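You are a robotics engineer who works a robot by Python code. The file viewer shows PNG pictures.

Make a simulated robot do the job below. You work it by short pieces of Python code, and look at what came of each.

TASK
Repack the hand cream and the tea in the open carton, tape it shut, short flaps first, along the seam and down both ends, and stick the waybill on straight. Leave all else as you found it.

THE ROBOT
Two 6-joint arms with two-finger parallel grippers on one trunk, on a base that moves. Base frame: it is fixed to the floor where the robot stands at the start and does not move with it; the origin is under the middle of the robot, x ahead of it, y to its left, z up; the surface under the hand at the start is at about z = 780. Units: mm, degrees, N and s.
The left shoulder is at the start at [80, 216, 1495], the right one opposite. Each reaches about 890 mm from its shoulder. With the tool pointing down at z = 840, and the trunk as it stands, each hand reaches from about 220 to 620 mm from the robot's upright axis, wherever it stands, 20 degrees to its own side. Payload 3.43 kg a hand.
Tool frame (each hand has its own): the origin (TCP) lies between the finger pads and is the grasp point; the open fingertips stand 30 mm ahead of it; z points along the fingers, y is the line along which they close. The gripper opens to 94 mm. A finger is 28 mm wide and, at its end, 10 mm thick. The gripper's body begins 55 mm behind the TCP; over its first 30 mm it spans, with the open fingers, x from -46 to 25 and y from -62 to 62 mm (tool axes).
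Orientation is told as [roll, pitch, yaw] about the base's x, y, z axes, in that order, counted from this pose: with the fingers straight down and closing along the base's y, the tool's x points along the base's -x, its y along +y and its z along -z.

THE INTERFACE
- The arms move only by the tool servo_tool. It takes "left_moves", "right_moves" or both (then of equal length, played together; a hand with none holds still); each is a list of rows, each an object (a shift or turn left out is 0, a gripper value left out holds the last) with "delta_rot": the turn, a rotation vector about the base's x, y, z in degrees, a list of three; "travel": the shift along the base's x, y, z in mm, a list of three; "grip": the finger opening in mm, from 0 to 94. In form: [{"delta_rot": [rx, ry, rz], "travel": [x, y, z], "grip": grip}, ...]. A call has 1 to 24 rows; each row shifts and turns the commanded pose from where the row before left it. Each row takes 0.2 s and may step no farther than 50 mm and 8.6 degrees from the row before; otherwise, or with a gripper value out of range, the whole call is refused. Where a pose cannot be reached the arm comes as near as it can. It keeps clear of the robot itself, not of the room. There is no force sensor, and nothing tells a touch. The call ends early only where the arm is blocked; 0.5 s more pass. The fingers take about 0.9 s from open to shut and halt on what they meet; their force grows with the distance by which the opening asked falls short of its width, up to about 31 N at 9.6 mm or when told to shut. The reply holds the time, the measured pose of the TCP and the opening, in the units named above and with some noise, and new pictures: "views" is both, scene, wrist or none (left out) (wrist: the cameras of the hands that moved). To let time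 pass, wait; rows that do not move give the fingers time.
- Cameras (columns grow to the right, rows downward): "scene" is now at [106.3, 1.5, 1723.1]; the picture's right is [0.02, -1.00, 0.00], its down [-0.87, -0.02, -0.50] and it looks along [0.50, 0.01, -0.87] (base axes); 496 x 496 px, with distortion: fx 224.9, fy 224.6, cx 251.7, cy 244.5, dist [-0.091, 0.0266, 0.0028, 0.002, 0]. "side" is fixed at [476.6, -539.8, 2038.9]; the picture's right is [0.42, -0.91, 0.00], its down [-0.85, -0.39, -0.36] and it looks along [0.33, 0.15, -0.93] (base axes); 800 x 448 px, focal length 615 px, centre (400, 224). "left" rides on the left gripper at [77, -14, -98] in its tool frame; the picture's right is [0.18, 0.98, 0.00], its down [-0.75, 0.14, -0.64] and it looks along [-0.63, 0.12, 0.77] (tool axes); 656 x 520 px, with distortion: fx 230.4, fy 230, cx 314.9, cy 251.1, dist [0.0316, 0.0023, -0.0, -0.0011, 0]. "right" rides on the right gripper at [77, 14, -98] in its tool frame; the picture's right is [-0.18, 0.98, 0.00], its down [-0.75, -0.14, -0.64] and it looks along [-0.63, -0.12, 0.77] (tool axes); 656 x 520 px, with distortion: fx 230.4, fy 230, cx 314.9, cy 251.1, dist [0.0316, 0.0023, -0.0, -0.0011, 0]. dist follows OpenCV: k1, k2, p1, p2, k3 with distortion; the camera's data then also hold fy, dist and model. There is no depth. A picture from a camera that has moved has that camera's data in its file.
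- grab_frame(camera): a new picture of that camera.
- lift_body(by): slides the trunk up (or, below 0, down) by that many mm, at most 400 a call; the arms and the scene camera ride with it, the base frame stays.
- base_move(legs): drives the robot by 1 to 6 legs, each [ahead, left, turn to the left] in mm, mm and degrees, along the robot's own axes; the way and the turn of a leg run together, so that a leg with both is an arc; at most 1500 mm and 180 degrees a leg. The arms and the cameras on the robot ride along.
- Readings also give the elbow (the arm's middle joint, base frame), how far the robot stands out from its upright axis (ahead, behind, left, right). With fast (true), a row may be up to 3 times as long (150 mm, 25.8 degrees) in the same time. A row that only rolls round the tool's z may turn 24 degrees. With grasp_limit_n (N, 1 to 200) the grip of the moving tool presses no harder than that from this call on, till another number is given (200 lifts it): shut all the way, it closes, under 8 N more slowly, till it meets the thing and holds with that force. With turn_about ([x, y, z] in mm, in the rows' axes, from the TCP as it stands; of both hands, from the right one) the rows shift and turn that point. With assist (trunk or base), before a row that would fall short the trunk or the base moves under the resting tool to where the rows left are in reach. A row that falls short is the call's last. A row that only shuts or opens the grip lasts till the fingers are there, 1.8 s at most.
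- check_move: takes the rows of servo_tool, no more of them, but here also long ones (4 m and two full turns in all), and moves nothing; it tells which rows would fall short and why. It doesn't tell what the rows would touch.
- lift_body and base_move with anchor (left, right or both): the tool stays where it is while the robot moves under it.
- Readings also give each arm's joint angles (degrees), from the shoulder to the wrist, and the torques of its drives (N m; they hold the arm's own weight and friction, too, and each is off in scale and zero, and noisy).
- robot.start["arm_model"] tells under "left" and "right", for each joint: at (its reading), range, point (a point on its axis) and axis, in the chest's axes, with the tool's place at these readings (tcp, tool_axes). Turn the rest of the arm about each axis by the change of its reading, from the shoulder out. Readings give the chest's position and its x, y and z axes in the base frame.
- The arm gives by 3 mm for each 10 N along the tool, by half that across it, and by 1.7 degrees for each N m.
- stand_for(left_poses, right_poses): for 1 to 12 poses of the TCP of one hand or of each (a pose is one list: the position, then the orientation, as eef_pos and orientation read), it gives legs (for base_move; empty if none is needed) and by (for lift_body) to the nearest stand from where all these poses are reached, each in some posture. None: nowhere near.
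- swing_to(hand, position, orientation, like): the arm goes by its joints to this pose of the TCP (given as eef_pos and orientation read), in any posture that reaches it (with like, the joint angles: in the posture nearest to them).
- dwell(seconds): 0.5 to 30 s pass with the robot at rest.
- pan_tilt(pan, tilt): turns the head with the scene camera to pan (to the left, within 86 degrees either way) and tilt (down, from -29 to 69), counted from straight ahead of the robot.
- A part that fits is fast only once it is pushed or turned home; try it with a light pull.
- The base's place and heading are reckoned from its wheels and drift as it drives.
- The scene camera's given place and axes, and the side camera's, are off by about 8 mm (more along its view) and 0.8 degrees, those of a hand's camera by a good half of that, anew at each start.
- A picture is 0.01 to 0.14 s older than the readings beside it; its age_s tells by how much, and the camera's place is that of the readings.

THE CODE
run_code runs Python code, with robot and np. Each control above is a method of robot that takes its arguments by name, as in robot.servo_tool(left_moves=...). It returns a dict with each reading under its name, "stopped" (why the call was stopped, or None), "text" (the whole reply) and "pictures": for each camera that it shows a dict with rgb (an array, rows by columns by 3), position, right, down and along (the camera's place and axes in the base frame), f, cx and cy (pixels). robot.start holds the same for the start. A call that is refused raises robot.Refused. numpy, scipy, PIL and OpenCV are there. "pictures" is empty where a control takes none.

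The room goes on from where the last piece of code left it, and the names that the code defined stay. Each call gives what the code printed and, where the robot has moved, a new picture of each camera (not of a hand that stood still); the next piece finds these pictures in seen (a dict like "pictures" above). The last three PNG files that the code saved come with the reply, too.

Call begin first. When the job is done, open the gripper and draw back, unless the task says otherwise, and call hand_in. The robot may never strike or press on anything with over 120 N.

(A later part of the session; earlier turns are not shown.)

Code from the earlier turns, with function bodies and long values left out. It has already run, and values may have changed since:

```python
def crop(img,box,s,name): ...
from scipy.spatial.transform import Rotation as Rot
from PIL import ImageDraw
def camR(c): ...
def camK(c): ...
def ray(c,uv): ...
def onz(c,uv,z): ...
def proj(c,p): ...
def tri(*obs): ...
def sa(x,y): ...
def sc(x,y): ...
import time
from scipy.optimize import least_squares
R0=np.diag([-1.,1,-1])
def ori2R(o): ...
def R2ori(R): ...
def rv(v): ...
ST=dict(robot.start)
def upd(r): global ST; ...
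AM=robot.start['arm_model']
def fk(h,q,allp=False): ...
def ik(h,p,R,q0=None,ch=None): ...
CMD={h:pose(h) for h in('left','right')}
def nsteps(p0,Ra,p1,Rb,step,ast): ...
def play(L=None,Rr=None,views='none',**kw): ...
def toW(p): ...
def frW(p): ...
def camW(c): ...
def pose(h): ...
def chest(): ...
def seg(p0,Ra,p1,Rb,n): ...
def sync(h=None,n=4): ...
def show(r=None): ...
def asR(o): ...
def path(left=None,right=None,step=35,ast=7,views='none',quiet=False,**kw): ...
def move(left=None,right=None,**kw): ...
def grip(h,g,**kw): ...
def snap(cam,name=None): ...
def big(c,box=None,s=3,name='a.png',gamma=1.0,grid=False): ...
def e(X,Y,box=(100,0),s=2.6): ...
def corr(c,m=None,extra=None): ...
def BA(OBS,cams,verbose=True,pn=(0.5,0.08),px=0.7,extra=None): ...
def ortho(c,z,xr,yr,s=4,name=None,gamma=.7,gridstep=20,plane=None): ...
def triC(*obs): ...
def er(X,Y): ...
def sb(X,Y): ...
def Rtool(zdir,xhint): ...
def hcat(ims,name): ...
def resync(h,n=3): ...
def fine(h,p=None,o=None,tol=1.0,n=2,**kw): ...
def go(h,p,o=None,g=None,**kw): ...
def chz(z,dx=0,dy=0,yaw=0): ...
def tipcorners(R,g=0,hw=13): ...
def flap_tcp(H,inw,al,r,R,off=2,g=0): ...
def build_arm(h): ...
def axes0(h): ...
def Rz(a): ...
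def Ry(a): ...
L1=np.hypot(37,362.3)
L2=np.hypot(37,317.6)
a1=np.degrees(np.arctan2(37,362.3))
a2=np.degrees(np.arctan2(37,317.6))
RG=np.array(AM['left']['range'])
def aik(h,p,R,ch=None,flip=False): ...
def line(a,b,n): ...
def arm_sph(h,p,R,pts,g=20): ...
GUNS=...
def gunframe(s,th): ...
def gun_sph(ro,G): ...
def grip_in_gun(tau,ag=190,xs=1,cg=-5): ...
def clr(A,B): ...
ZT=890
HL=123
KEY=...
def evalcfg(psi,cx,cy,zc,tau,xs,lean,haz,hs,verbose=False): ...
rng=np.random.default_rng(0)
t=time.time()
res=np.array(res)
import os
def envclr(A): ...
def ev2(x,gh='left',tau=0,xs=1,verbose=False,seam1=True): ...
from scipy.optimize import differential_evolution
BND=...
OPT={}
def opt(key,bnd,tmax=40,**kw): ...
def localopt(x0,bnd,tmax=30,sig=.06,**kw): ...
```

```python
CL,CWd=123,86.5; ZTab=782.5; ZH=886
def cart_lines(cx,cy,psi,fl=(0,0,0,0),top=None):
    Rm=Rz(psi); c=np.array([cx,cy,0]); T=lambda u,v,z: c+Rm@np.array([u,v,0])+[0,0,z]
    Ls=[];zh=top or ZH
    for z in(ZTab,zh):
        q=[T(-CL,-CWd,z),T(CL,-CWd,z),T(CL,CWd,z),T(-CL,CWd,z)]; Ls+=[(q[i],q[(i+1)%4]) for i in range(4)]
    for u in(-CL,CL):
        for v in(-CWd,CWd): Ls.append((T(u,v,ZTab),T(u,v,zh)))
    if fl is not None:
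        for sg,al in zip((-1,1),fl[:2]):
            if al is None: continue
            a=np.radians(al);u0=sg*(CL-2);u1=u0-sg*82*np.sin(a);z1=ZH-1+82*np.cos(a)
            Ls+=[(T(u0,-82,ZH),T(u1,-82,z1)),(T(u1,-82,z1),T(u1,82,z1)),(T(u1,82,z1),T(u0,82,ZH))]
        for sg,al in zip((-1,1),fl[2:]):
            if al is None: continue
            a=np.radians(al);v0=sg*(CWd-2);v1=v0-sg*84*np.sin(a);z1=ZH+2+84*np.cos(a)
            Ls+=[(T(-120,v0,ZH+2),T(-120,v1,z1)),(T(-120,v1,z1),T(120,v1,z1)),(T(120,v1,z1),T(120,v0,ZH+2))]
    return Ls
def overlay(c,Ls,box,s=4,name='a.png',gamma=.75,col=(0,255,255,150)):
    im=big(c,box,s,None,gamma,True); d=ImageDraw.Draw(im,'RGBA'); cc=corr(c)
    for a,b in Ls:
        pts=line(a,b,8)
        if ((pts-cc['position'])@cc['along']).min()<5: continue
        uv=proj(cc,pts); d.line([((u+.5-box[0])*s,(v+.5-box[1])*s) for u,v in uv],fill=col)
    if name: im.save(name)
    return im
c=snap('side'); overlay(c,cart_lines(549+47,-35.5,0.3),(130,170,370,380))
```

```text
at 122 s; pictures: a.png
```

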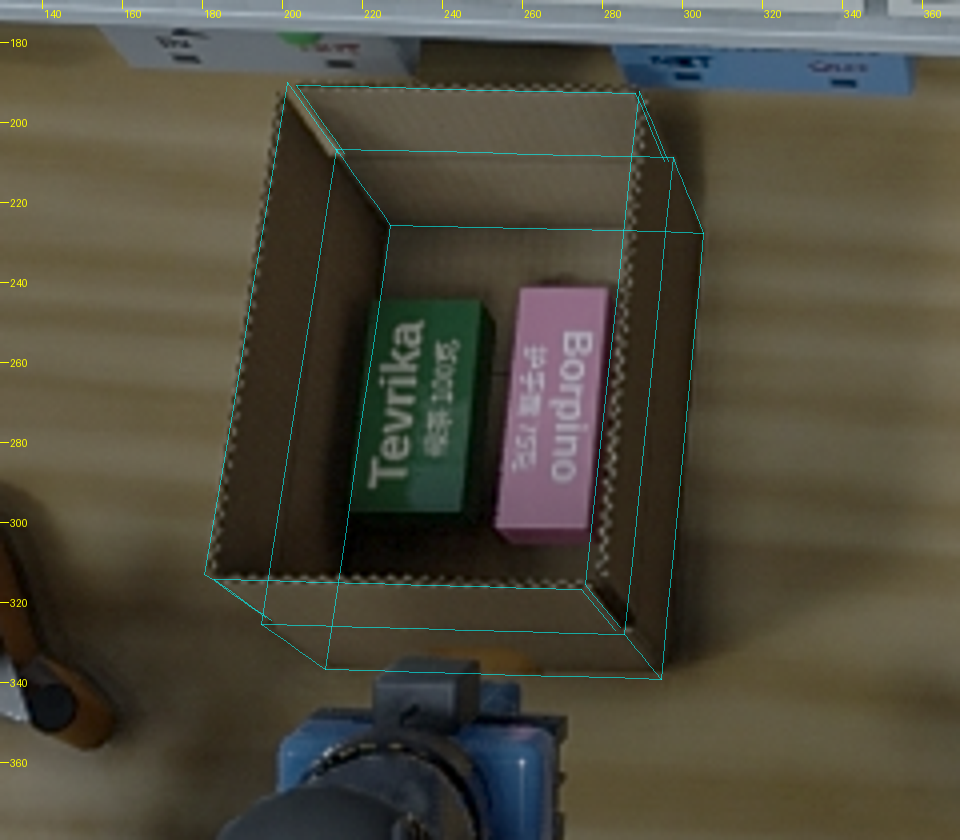

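```python
path(right=[([480,-124,1030],[0,0,0.8],36),([570,-124,1020],)])
fine('right'); go('right',[570,-124,928],step=15); c=snap('right'); big(c,(60,0,560,330),2,'a.png',.7)
grip('right',0,grasp_limit_n=25); show()
```

```text
right err [-102.1    6.    11.2] 4.0
left [ 427.8  298.  1031.6] [  0.3 -20.1  -0.1] open 93.8 q [ 15.9  -6.8   0.  125.7   5.3 -99.4 -14.2] dev [ 0.3 -0.  -0.4]
right [ 570.  -123.2  930.4] [0.1 0.  0.7] open 7.2 q [-10.3  23.7   0.   70.1   0.2 -93.7   9.6] dev [0.  0.8 2.4]
chest [  -0.9    3.8 1468.4] t 129.1 stopped None
at 129 s; pictures: scene, right, side, a.png
```

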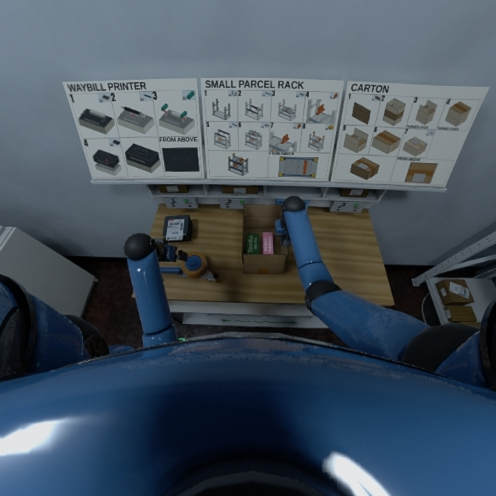

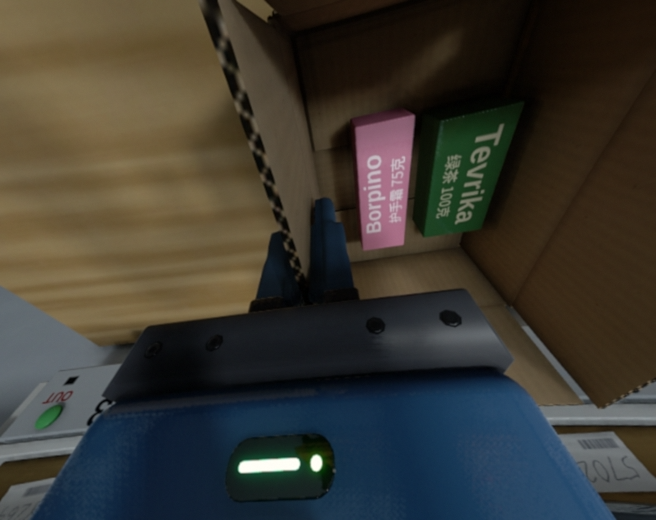

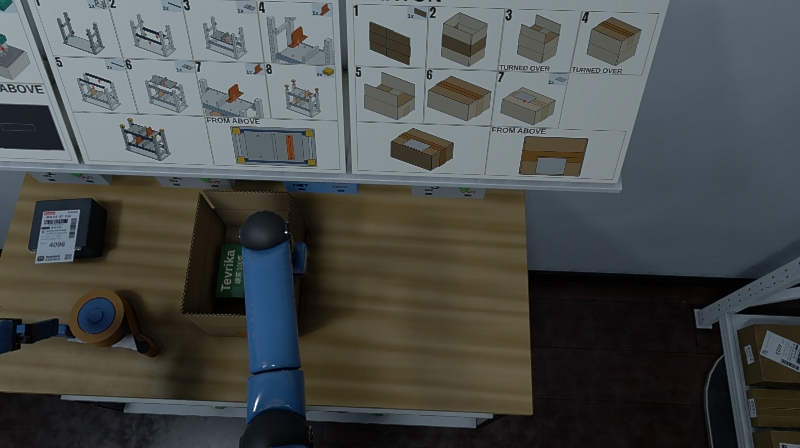

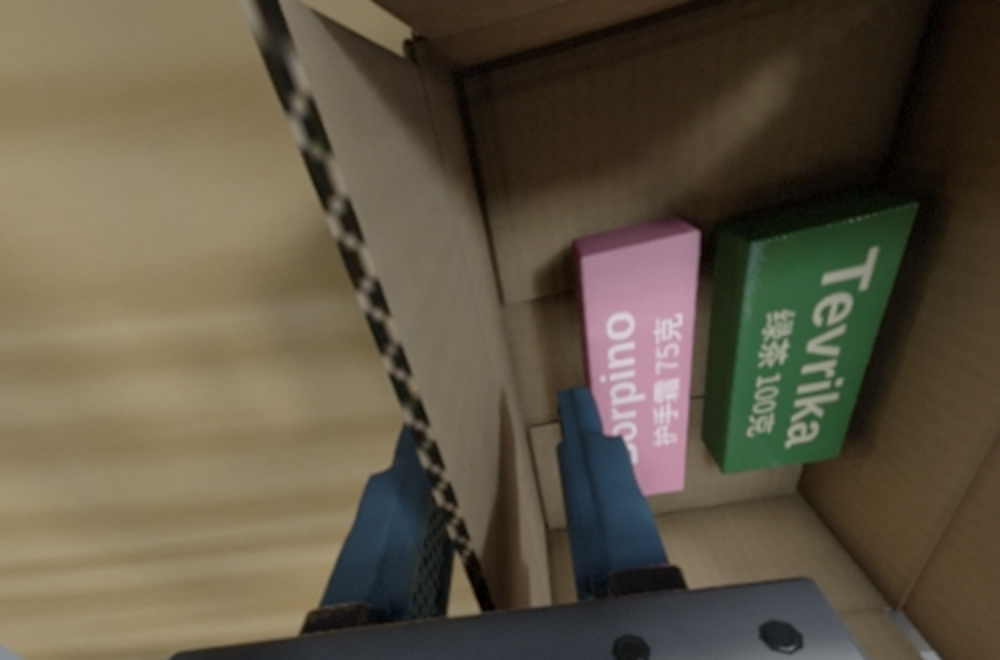

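```python
class Abort(Exception): pass
def path(left=None,right=None,step=35,ast=7,views='none',quiet=False,maxerr=12,force=False,dry=False,**kw):
    T={h:t for h,t in(('left',left),('right',right)) if t}
    m=max(len(t) for t in T.values()); cur={h:CMD[h] for h in T}; rows={h:[] for h in T}; ends={h:[] for h in T}
    for i in range(m):
        G={};n=1
        for h,ts in T.items():
            t=ts[i] if i<len(ts) and ts[i] is not None else (None,)
            p0,Ra=cur[h]
            p1=np.array(t[0],float) if t[0] is not None else p0
            Rb=Ra if (len(t)<2 or t[1] is None) else asR(t[1])
            G[h]=(p0,Ra,p1,Rb,t[2] if len(t)>2 else None); n=max(n,nsteps(p0,Ra,p1,Rb,step,ast)); cur[h]=(p1,Rb)
        for h,g in G.items():
            s=seg(*g[:4],n)
            if g[4] is not None: s[0]['grip']=float(g[4])
            rows[h]+=s; dr=Rot.from_matrix(g[3]@g[1].T).as_rotvec(degrees=True)
            ends[h]+=[(g[0]+(g[2]-g[0])*k/n,rv(dr*k/n)@g[1]) for k in range(1,n+1)]
    N=len(next(iter(rows.values())))
    worst=999
    for k in range(N):
        sp={}
        for h in('left','right'):
            p,R=ends[h][k] if h in T else pose(h)
            q,mg,pts=aik(h,p,R); q2,mg2,_=aik(h,p,R,flip=True)
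            if h in T and max(mg,mg2)<-1 and not force: raise Abort(f'{h} row {k} out of reach {p} {R2ori(R)} {q} {mg}')
            sp[h]=arm_sph(h,p,R,pts,ST[h+'_opening'])
            if h in T and envclr(sp[h][9:])<-5 and not force: raise Abort(f'{h} row {k} near ledge {p} {envclr(sp[h][9:])}')
        worst=min(worst,clr(sp['left'][3:],sp['right'][3:]))
    if worst<15 or dry: print('arm-arm clearance',round(worst),'rows',N)
    if worst<-12 and not force: raise Abort('arms too near')
    if dry: return
    r=None
    for i in range(0,N,24):
        a={h+'_moves':rows[h][i:i+24] for h in T}; j=min(N,i+24)-1
        r=upd(robot.servo_tool(views='none',**a,**kw)); bad=bool(r['stopped'])
        for h in T:
            CMD[h]=ends[h][j]; p,R=pose(h); e_=p-CMD[h][0]; ea=np.degrees(Rot.from_matrix(R@CMD[h][1].T).magnitude())
            if np.linalg.norm(e_)>maxerr or ea>5: bad=True
            if bad or (not quiet and (np.linalg.norm(e_)>4 or ea>1.5)): print(h,'err',e_,round(ea,1))
        if bad:
            for h in T: CMD[h]=pose(h)
            print(r['text']); raise Abort('fell short or stopped')
    return r
CMD['right']=pose('right')
p0,Rg=CMD['right']; c0=np.array([598,-39,p0[2]]); rel=p0-c0
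wps=[]
for t in np.linspace(0,1,11)[1:]:
    cc=c0+np.array([-95,0,0])*min(1,t*1.6); a=49*max(0,(t-.2)/.8)
    wps.append((cc+Rz(a)@rel,Rz(a)@Rg))
path(right=wps,step=12,ast=4); show()
c=snap('side'); overlay(c,cart_lines(503,-39,50),(110,190,370,410))
```

```text
left [ 427.4  298.1 1031.8] [  0.3 -20.1  -0.1] open 93.8 q [ 15.9  -6.8   0.  125.7   5.3 -99.4 -14.2] dev [-0.1  0.  -0.2]
right [ 548.7 -115.   927.7] [ 0.   0.3 49.6] open 7.3 q [-11.9  20.4   0.   75.   -0.2 -95.7 -37.7] dev [ 0.4  0.4 -2.7]
chest [  -1.4    3.7 1468.4] t 133.5 stopped None
at 133 s; pictures: scene, right, side, a.png
```

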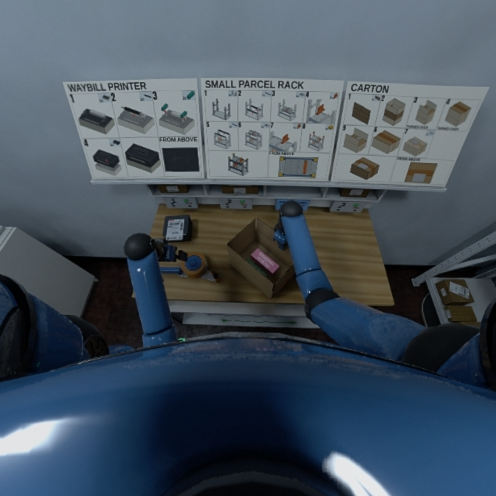

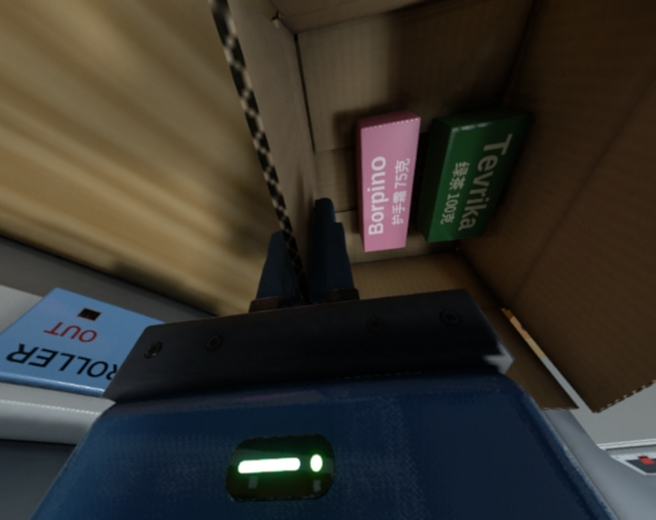

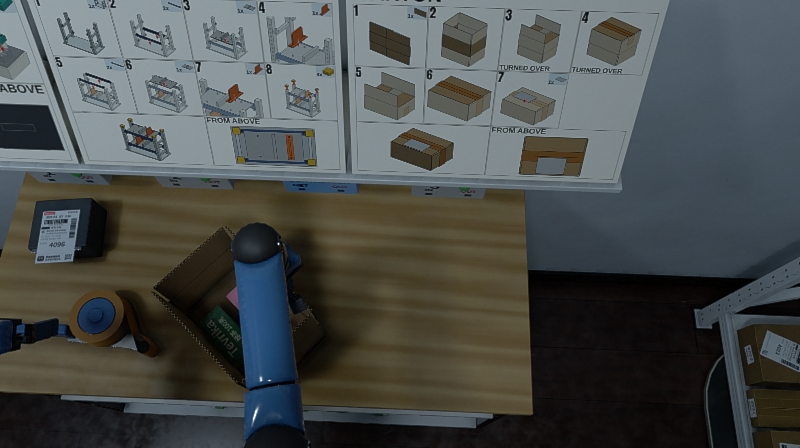

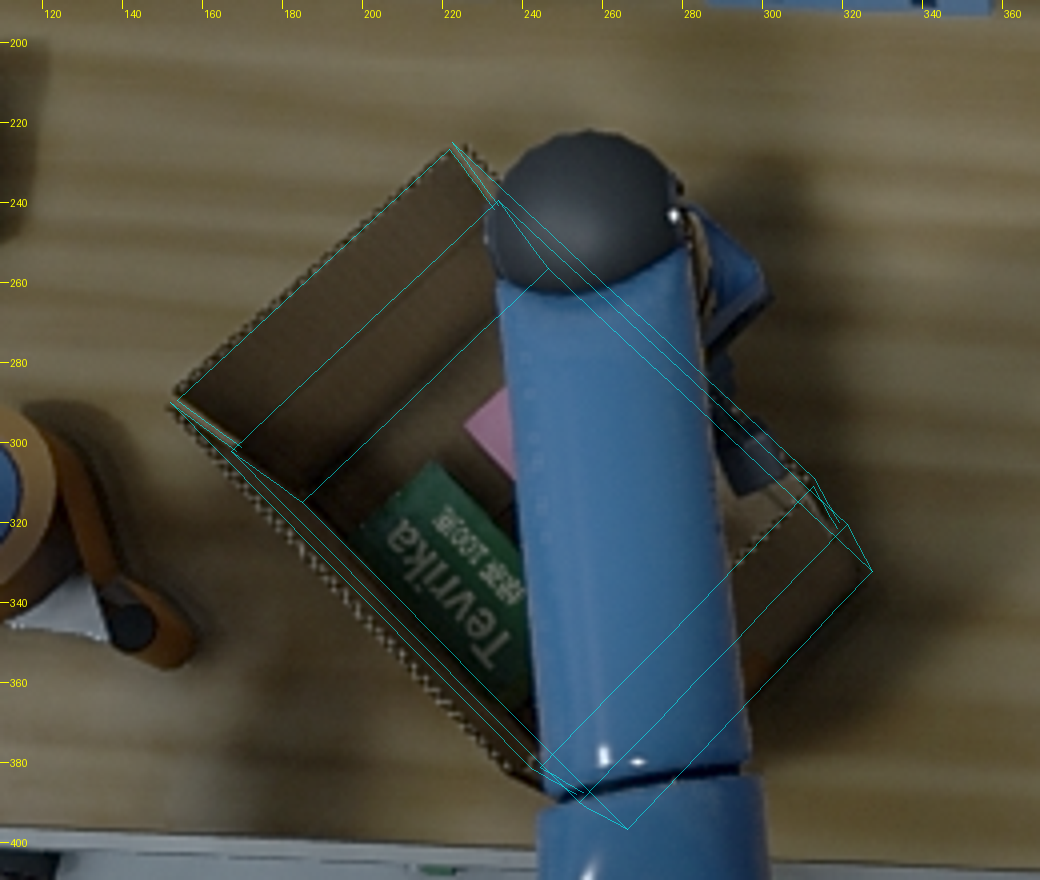

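```python
grip('right',36); path(right=[([548.5,-115,1015],)])
CC=np.array([502,-38,0.]);PSI=49.7
def cframe():
    s=np.array([np.cos(np.radians(PSI)),np.sin(np.radians(PSI)),0]); return s,np.array([-s[1],s[0],0])
Zv=np.array([0,0,1.])
def lean_R(hd,le,roll=0):
    zt=np.sin(np.radians(le))*hd-np.cos(np.radians(le))*Zv; return Rtool(zt,-hd if le<89 else -Zv)@Rz(roll)
s,lf=cframe()
RA=lean_R(s,22); RB=lean_R(-s,5)
HA=CC-121*s+884*Zv; HB=CC+121*s+884*Zv
pa=flap_tcp(HA,s,0,64,RA,14); pb=flap_tcp(HB,-s,0,64,RB,14)
for h,p,R in(('right',pa,RA),('left',pb,RB),('right',flap_tcp(HA,s,110,62,RA),RA),('left',flap_tcp(HB,-s,110,62,RB),RB)):
    q,m,pts=aik(h,p,R); print(h,p,R2ori(R),q,m,envclr(arm_sph(h,p,R,pts)))
```

```text
right [ 399.6 -158.7  975.8] [  0.  -22.   49.7] [  0.9 -12.7   0.  120.1  16.8 -92.9 -47.6] 22.08414821060731 242.56382024320982
left [599.4  76.8 977.9] [   0.    -5.  -130.3] [ -13.5   32.7    0.    63.8    4.5  -98.8 -116.2] 16.238244168484485 18.308285761900066
right [456.5 -91.6 900.7] [  0.  -22.   49.7] [-10.9  -3.6   0.   98.   13.9 -77.2 -39.9] 37.77419483553348 216.2050741782964
left [542.6   9.9 899.7] [   0.    -5.  -130.3] [ -22.3   27.3    0.    58.9    4.8  -87.7 -108.3] 27.33734076173485 75.78822132778737
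at 135 s; pictures: scene, right, side
```

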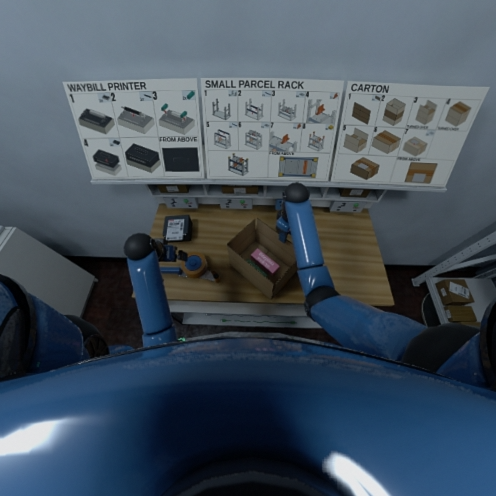

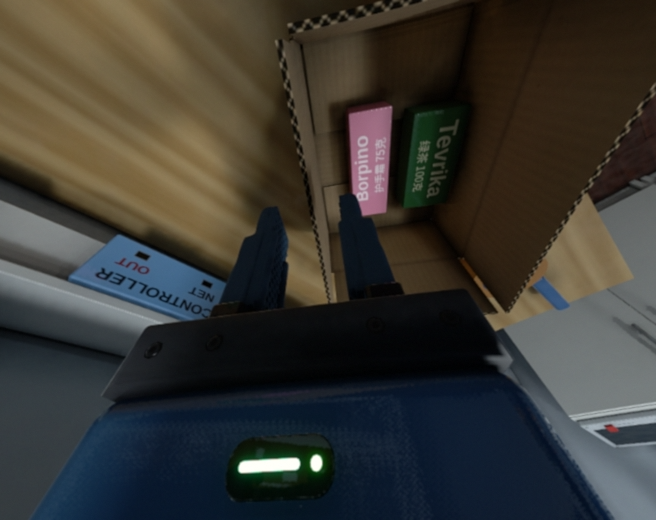

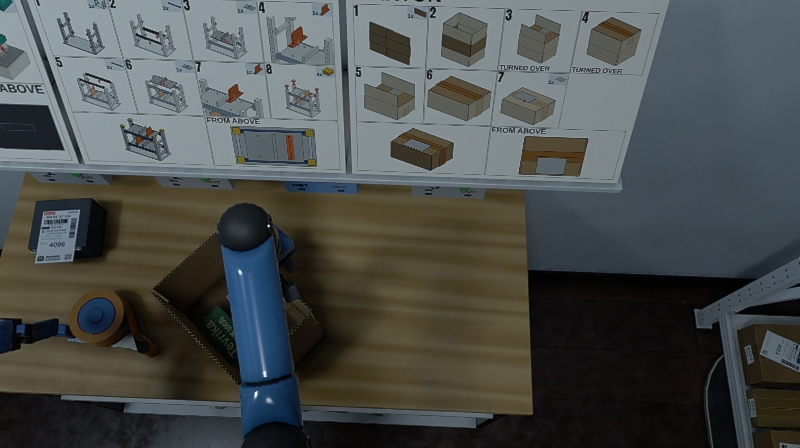

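```python
RB=ori2R([0,0,-103]); pb=flap_tcp(HB,-s,0,66,RB,16); pa=flap_tcp(HA,s,0,66,RA,16)
CMD['left']=pose('left')
path(right=[([500,-190,1025],RA,0),(pa+[0,0,40],),(pa,)],left=[([520,240,1020],[0,-5,-50],0),(pb+[-10,50,10],RB),(pb,)])
fine('left');fine('right'); show()
c=snap('left','L10'); overlay(c,cart_lines(CC[0],CC[1],PSI),(60,0,560,330),2,'a.png')
c=snap('right','R10'); overlay(c,cart_lines(CC[0],CC[1],PSI),(60,0,560,330),2,'b.png')
```

```text
left err [ 4.1  1.4 -1.8] 0.5
left [600.7  77.9 978.6] [  -0.3    0.  -102.8] open 0.0 q [-15.1  31.7   0.   65.8   0.  -97.9 -87.7] dev [-0.  -0.6 -1.4]
right [ 399.6 -160.   977.2] [  0.3 -22.2  49.1] open 0.2 q [  1.7 -12.6   0.  120.3  17.3 -93.4 -47.7] dev [ 1.3  0.3 -0.6]
chest [  -0.2    2.4 1467.6] t 142.0 stopped None
at 142 s; pictures: scene, right, left, side, a.png, b.png
```

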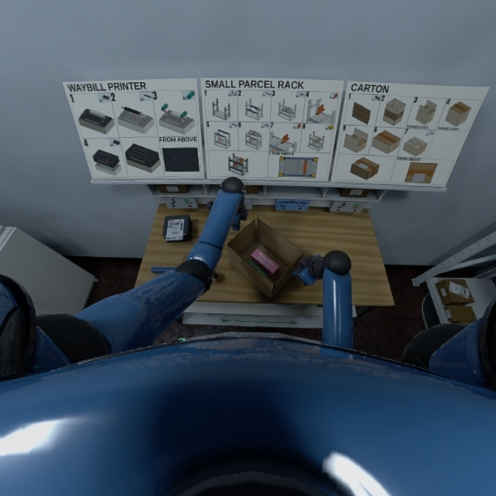

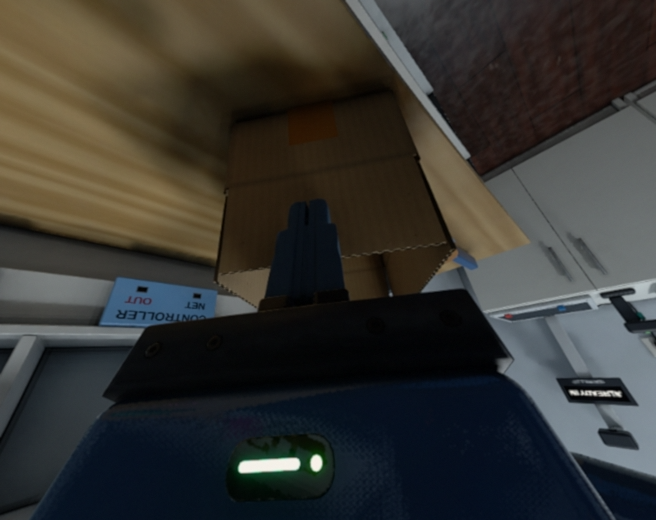

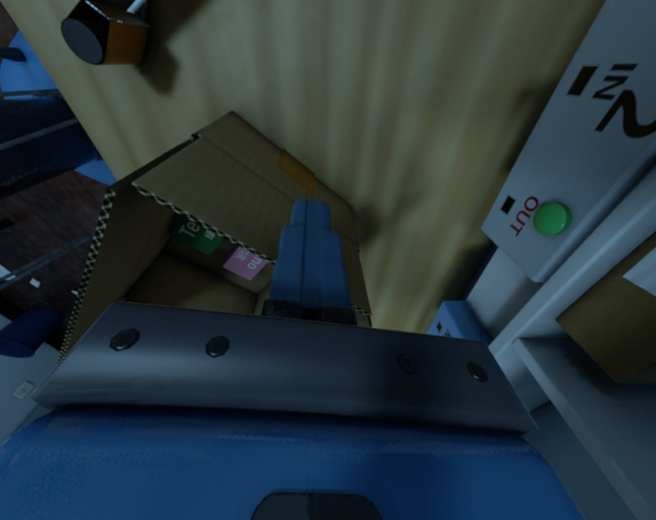

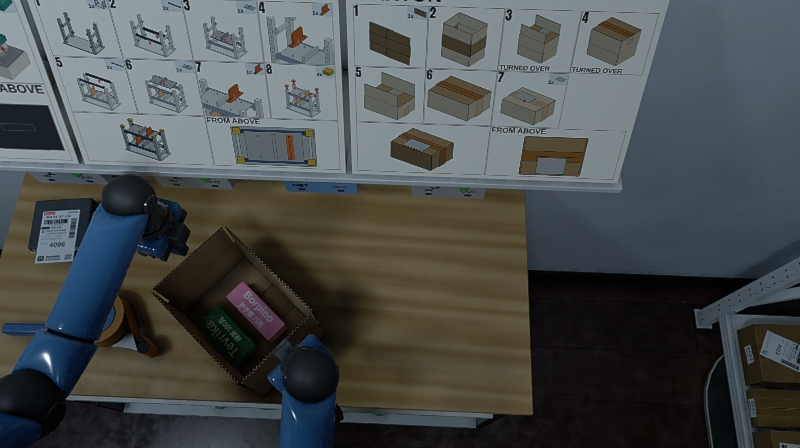

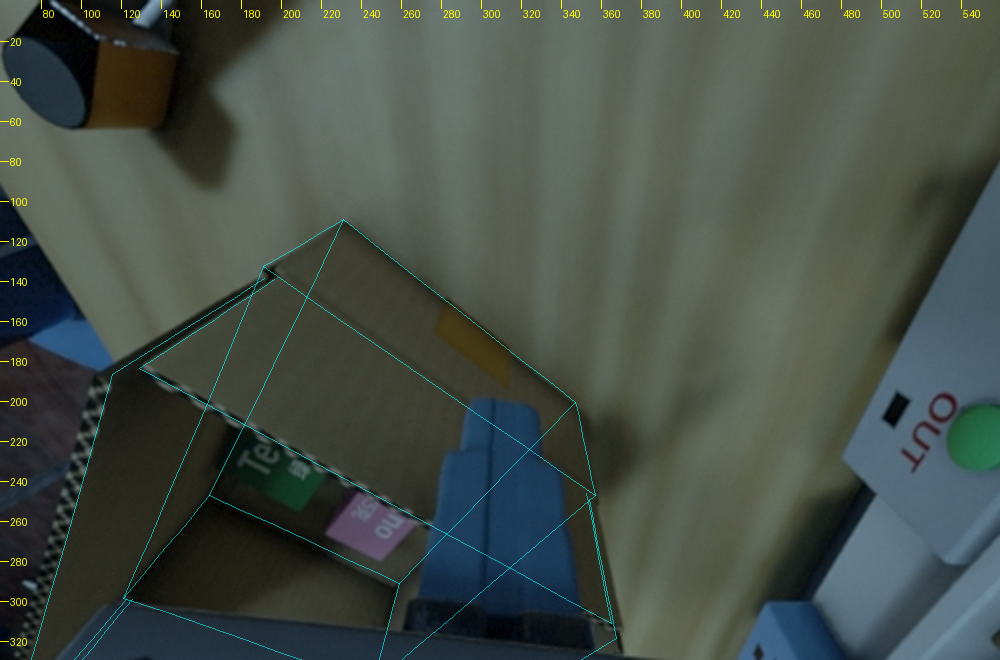

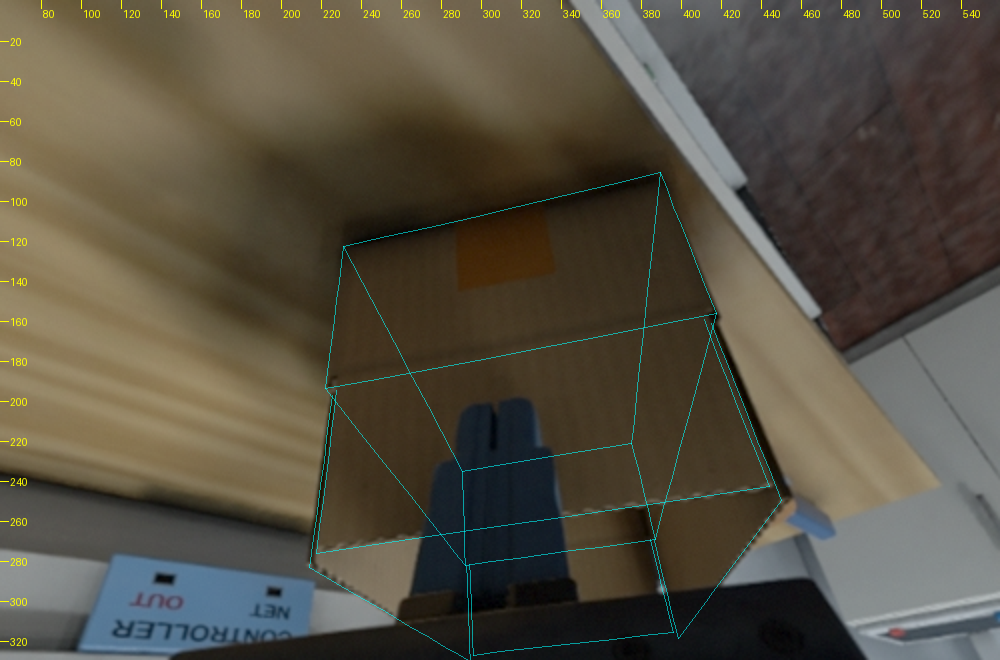

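```python
HA=CC-121*s+882*Zv; HB=CC+121*s+882*Zv
def fold_short(a0,a1,r=64,step=8):
    al=np.linspace(a0,a1,max(2,int(abs(a1-a0)/5)+1))
    return path(right=[(flap_tcp(HA,s,a,r,RA),) for a in al],left=[(flap_tcp(HB,-s,a,r,RB),) for a in al],step=step)
fold_short(0,50); show()
c=snap('side'); overlay(c,cart_lines(CC[0],CC[1],PSI,(50,50,0,0)),(110,190,370,410))
```

```text
left [553.   23.2 965.6] [  -0.3    0.2 -102.8] open 0.0 q [-22.5  26.6   0.   71.9  -0.2 -98.8 -80.3] dev [-0.5  0.4  3.2]
right [ 449.3 -105.6  955.4] [ -0.1 -22.1  49.2] open 0.2 q [ -8.7  -5.1   0.  109.4  14.2 -87.1 -39.2] dev [ 3.6 -1.2 -0.2]
chest [  -0.8    2.8 1467.7] t 144.9 stopped None
at 145 s; pictures: scene, right, left, side, a.png
```

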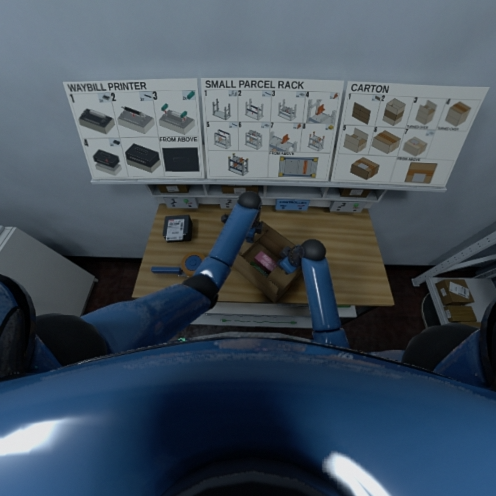

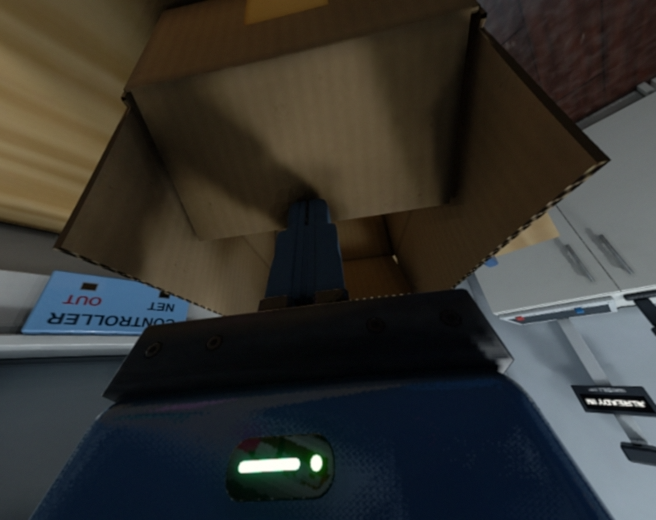

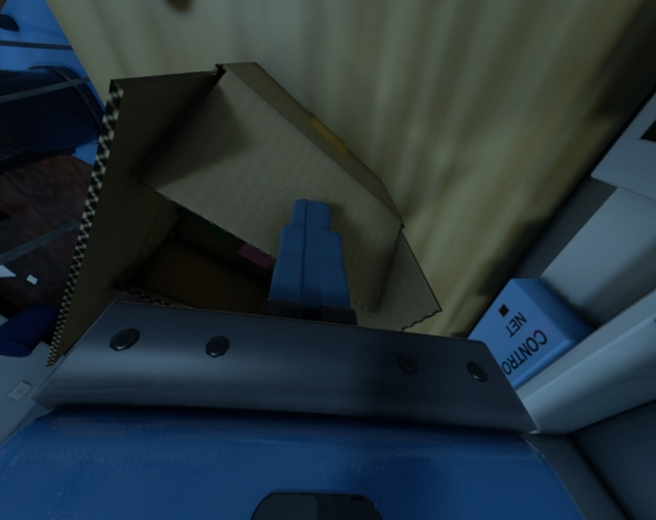

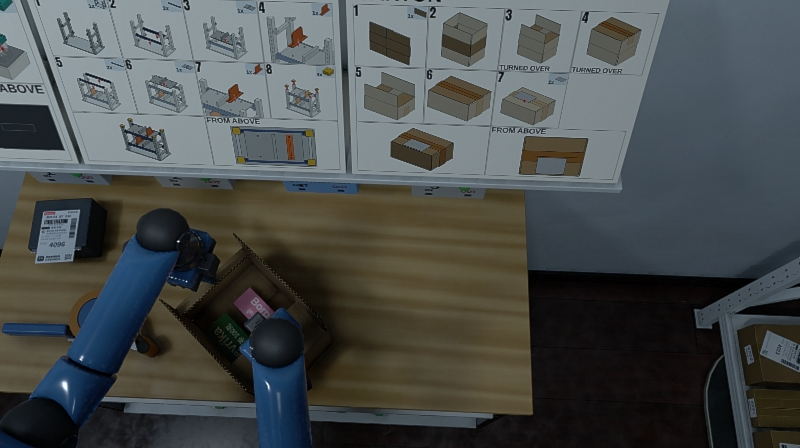

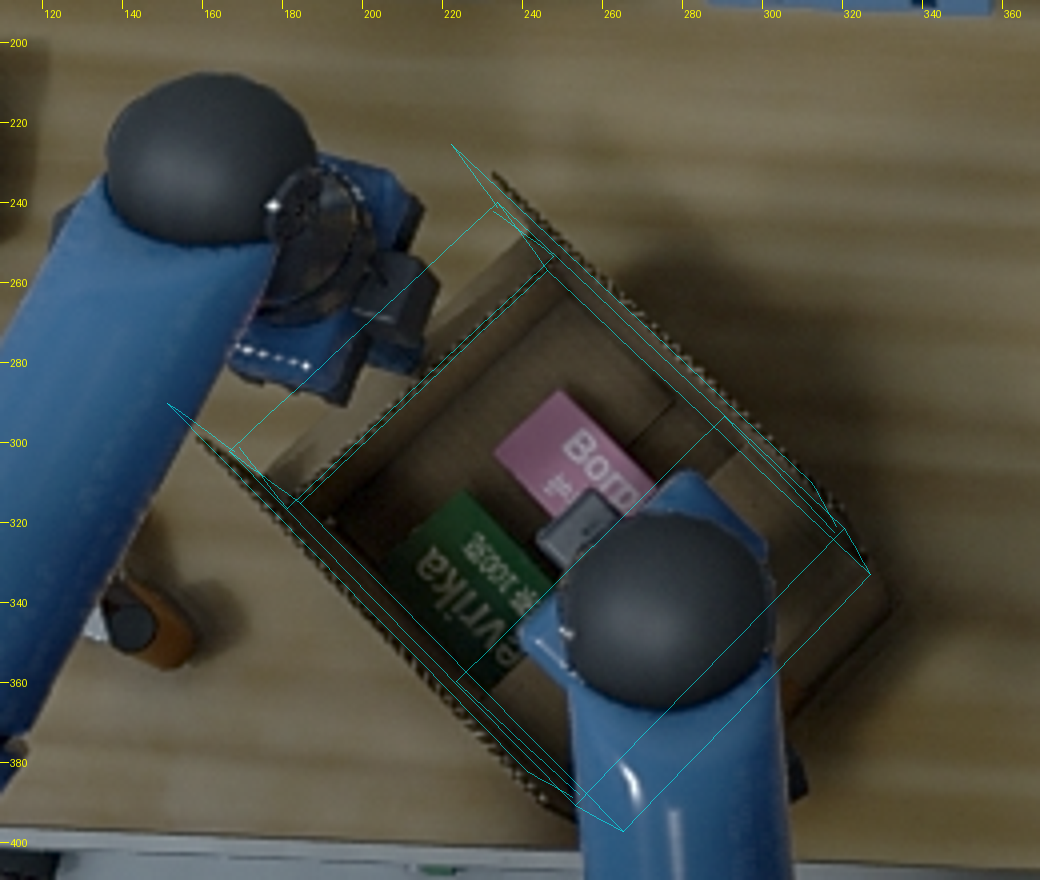

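```python
def cpt(name,x):
    cx,cy,psi,aA,aB,aR,aL=x[:7]; k,en,sd=name[0],name[1],name[2]
    su=-1 if en=='A' else 1; sv=-1 if sd=='R' else 1
    if k=='b': u,v,z=su*CL,sv*CWd,ZTab+1
    if k=='h': u,v,z=su*CL,sv*CWd,885
    if k=='s':
        a=np.radians(aA if en=='A' else aB); u,v,z=su*(CL-2-84*np.sin(a)),sv*82,882+84*np.cos(a)
    if k=='l':
        a=np.radians(aR if sd=='R' else aL); u,v,z=su*120,sv*(CWd-2-84*np.sin(a)),886+84*np.cos(a)
    return np.array([cx,cy,z])+Rz(psi)@np.array([u,v,0])
def fitc(obs,x0):
    x0=np.array(x0,float)
    def f(x): return np.r_[np.concatenate([proj(corr(c),cpt(n,x))-uv for c,n,uv in obs]),(x-x0)*.003]
    r=least_squares(f,x0,loss='soft_l1',f_scale=2); print(r.x,np.linalg.norm(r.fun[:-7].reshape(-1,2),axis=1)); return r.x
cl=snap('left');cr=snap('right');cs=snap('side')
X=fitc([(cr,'hAR',(124,97)),(cr,'hAL',(484,13)),(cr,'sAR',(199,239)),(cr,'sAL',(450,200)),(cr,'lAR',(57,248)),(cr,'lAL',(607,160)),
 (cl,'hBL',(219,66)),(cl,'bBL',(256,63)),(cl,'hBR',(403,226)),(cl,'sBL',(141,181)),(cl,'lBL',(114,81)),(cl,'lBR',(441,310)),(cs,'lBR',(232.5,233)),(cs,'bAR',(331.5,342))],[490,-52,50,60,40,0,0])
```

```text
[490.3 -52.3  49.3  53.9  39.8  -0.8  -1.5] [ 3.7  7.2  2.4  2.   3.9  8.7  5.2  3.2  5.3  2.9 15.3 12.2  2.6  3.2]
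at 145 s; pictures: none, as the robot has not moved
```

```python
CC=np.array([490.3,-52.3,0]);PSI=49.3;s,lf=cframe();HA=CC-121*s+882*Zv; HB=CC+121*s+882*Zv
def fold2(a0,a1,b0,b1,r=64,step=8):
    n=max(2,int(max(abs(a1-a0),abs(b1-b0))/5)+1)
    return path(right=[(flap_tcp(HA,s,a,r,RA),) for a in np.linspace(a0,a1,n)],left=[(flap_tcp(HB,-s,a,r,RB),) for a in np.linspace(b0,b1,n)],step=step)
CMD['left']=pose('left');CMD['right']=pose('right')
print(flap_tcp(HA,s,54,64,RA),flap_tcp(HB,-s,42,64,RB))
fold2(54,60,44,60); fold2(60,88,60,88); show(); print(ST['left_joint torques'],ST['right_joint torques'])
c=snap('side'); overlay(c,cart_lines(CC[0],CC[1],PSI,(88,88,0,0)),(110,190,370,410))
```

```text
[ 435.9 -115.7  951.6] [547.9  14.7 968.7]
left [526.3 -10.3 915.6] [  -0.2    0.1 -102.8] open 0.0 q [-27.1  24.7   0.   65.9   0.  -90.8 -75.7] dev [-1.3 -1.3 -1.2]
right [ 443.6 -103.4  918. ] [ -0.2 -22.3  49.4] open 0.6 q [ -9.1  -6.3   0.  103.8  14.3 -80.3 -40.6] dev [-2.1  0.9 -0.5]
chest [  -0.9    2.5 1467.6] t 148.3 stopped None
[0.17, 15.23, -1.08, 6.23, 0.08, 0.05, 0.1] [0.0, 5.51, 0.75, 5.65, 0.46, -0.16, -0.09]
at 148 s; pictures: scene, right, left, side, a.png
```

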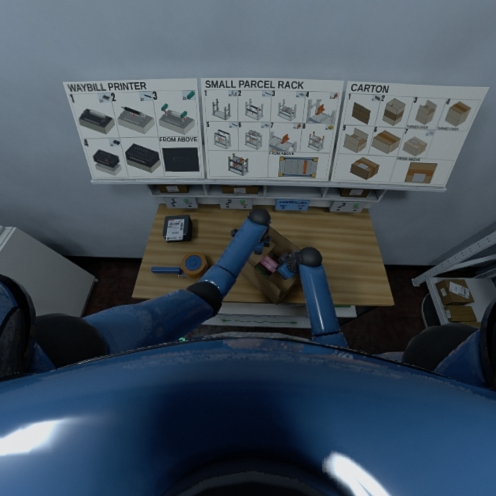

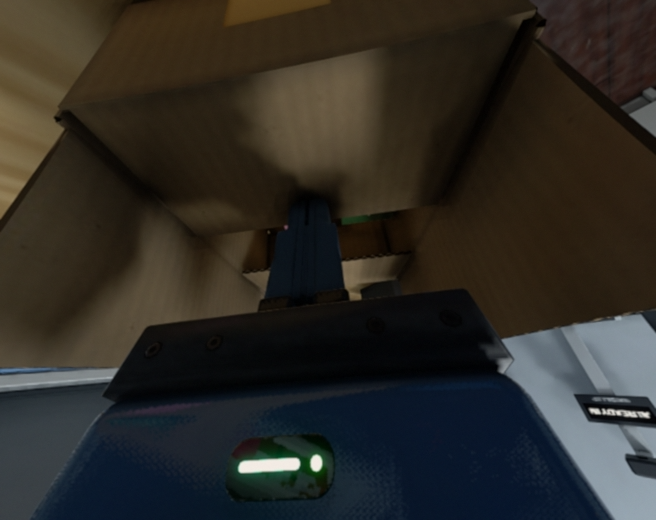

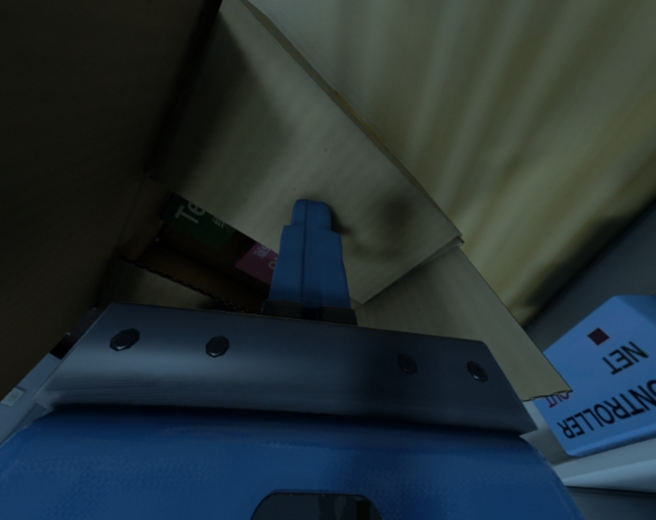

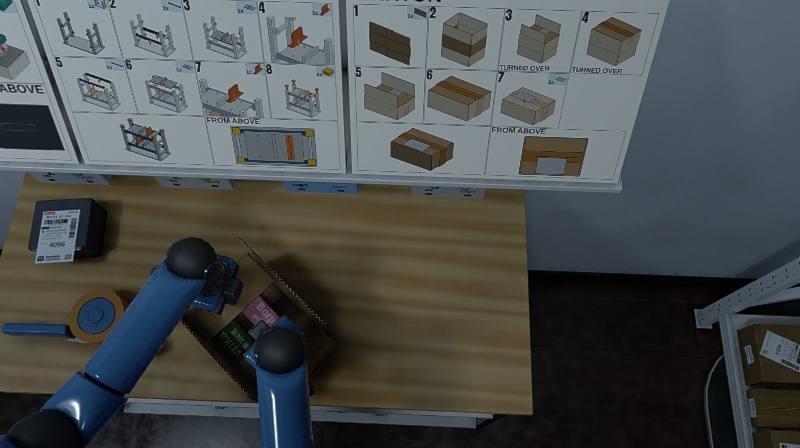

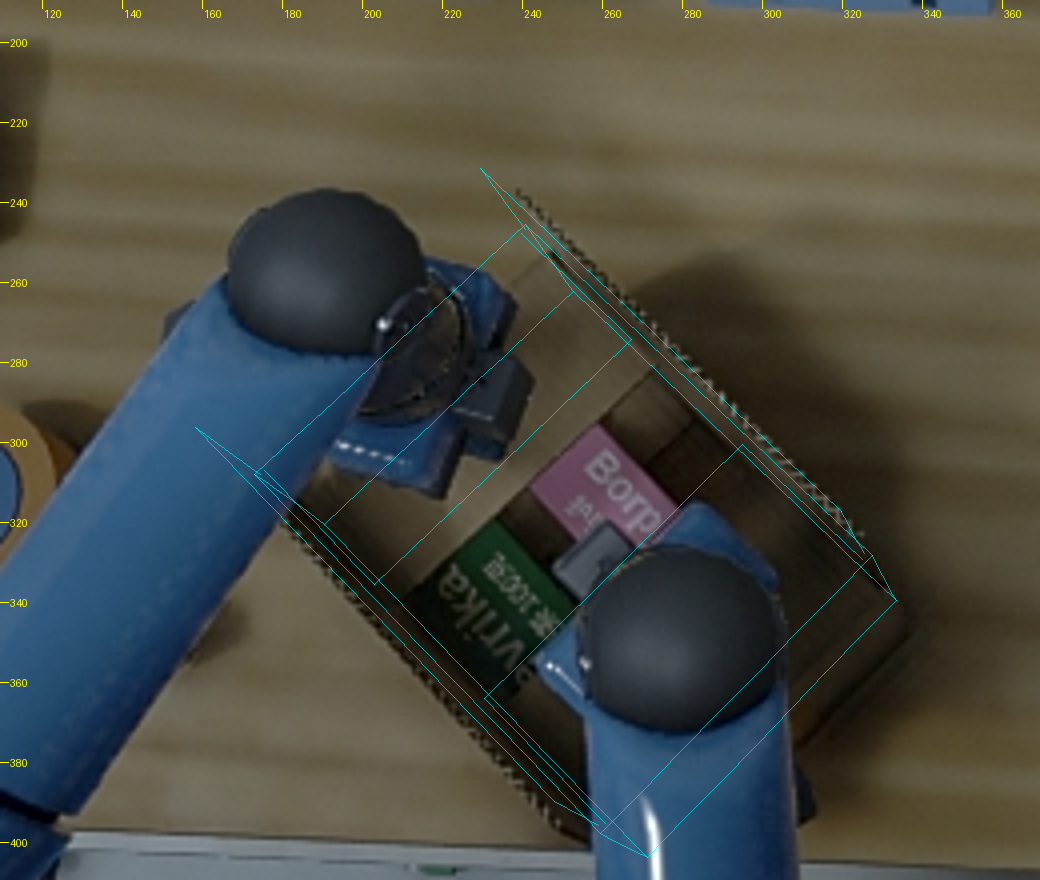

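```python
def dz(h,d): return (CMD[h][0]+np.array([0,0,d]),)
for i in range(3):
    move(left=dz('left',-5),right=(CMD['right'][0]+np.array([0,0,-7])-1.0*s,),step=4)
    print(pose('left')[0]-CMD['left'][0],pose('right')[0]-CMD['right'][0],ST['left_joint torques'],ST['right_joint torques'])
    if max(pose(h)[0][2]-CMD[h][0][2] for h in CMD)>4: break
show()
```

```text
[-0.9 -1.8 -0.7] [-1.4  1.  -1.1] [0.43, 15.57, -1.02, 6.43, -0.09, 0.32, 0.11] [0.49, 4.73, 0.57, 5.32, 0.29, -0.17, -0.11]
[-1.4 -1.9 -1.2] [-1.9  1.6  0.8] [0.5, 15.44, -1.06, 6.46, -0.12, 0.51, 0.08] [1.21, 3.8, 0.55, 5.38, 0.03, -0.41, -0.14]
[-0.6 -1.  -1. ] [-2.3  0.1  0.6] [0.11, 15.42, -1.05, 5.98, 0.1, 0.44, 0.04] [1.48, 5.82, 0.91, 5.61, -0.05, -0.16, -0.15]
left [527.  -10.  900.8] [  -0.2    0.4 -102.8] open 0.0 q [-27.2  25.3   0.   62.3  -0.2 -88.  -75.5] dev [-0.6 -1.  -1. ]
right [ 441.4 -106.5  898.1] [ -0.1 -22.5  49.4] open 0.6 q [ -8.6  -6.6   0.  100.2  14.8 -76.7 -42. ] dev [-2.3  0.1  0.6]
chest [  -1.7    4.2 1467.6] t 150.5 stopped None
at 150 s; pictures: scene, right, left, side
```

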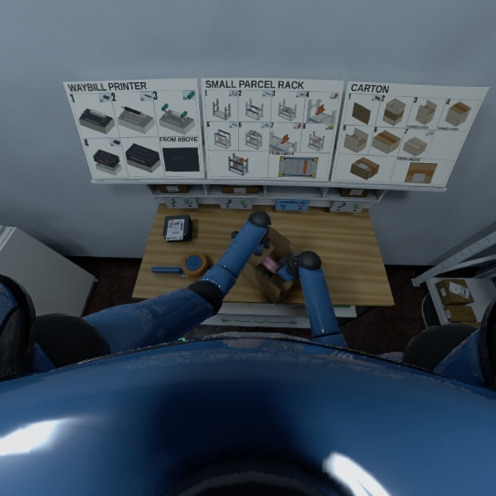

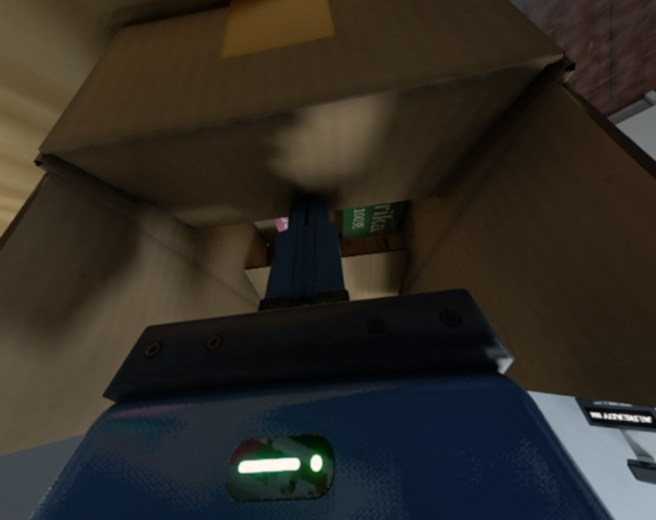

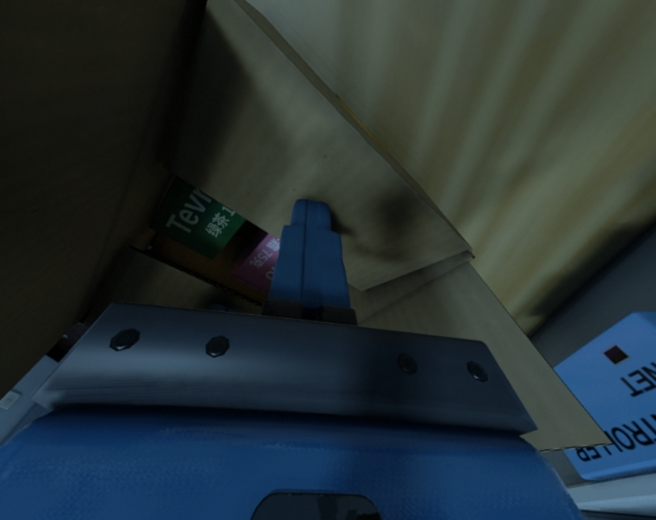

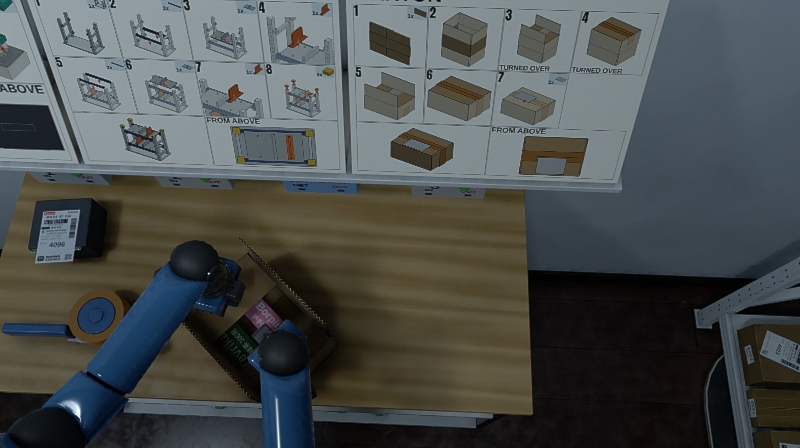

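```python
pl=CMD['left'][0];pr=CMD['right'][0]
path(left=[(pl+25*Zv,),(pl+55*Zv+8*s,),(pl+85*Zv+25*s,)],right=[(pr+25*Zv,),(pr+58*Zv-12*s,),(pr+85*Zv-35*s,)],step=8)
upd(robot.dwell(seconds=1.5))
cl=snap('left');cr=snap('right');cs=snap('side');show()
big(cl,(60,0,560,330),2,'a.png',.6,True);big(cr,(60,0,560,330),2,'b.png',.6,True);big(cs,(130,200,370,420),4,'c.png',.6,True)
```

```text
left err [ 1.4 -2.3 -3.7] 0.1
left [545.5   7.6 982.9] [  -0.3    0.1 -102.8] open 0.0 q [ -24.4   26.3    0.    75.6   -0.1 -102.2  -78.4] dev [ 1.6 -2.3 -3.9]
right [ 418.8 -132.7  980.1] [ -0.1 -22.2  49.4] open 0.6 q [ -4.2  -9.6   0.  118.1  15.6 -92.3 -42.3] dev [-2.1  0.4 -2.4]
chest [  -1.     4.2 1467.9] t 155.1 stopped None
at 155 s; pictures: scene, right, left, side, a.png, b.png, c.png
```

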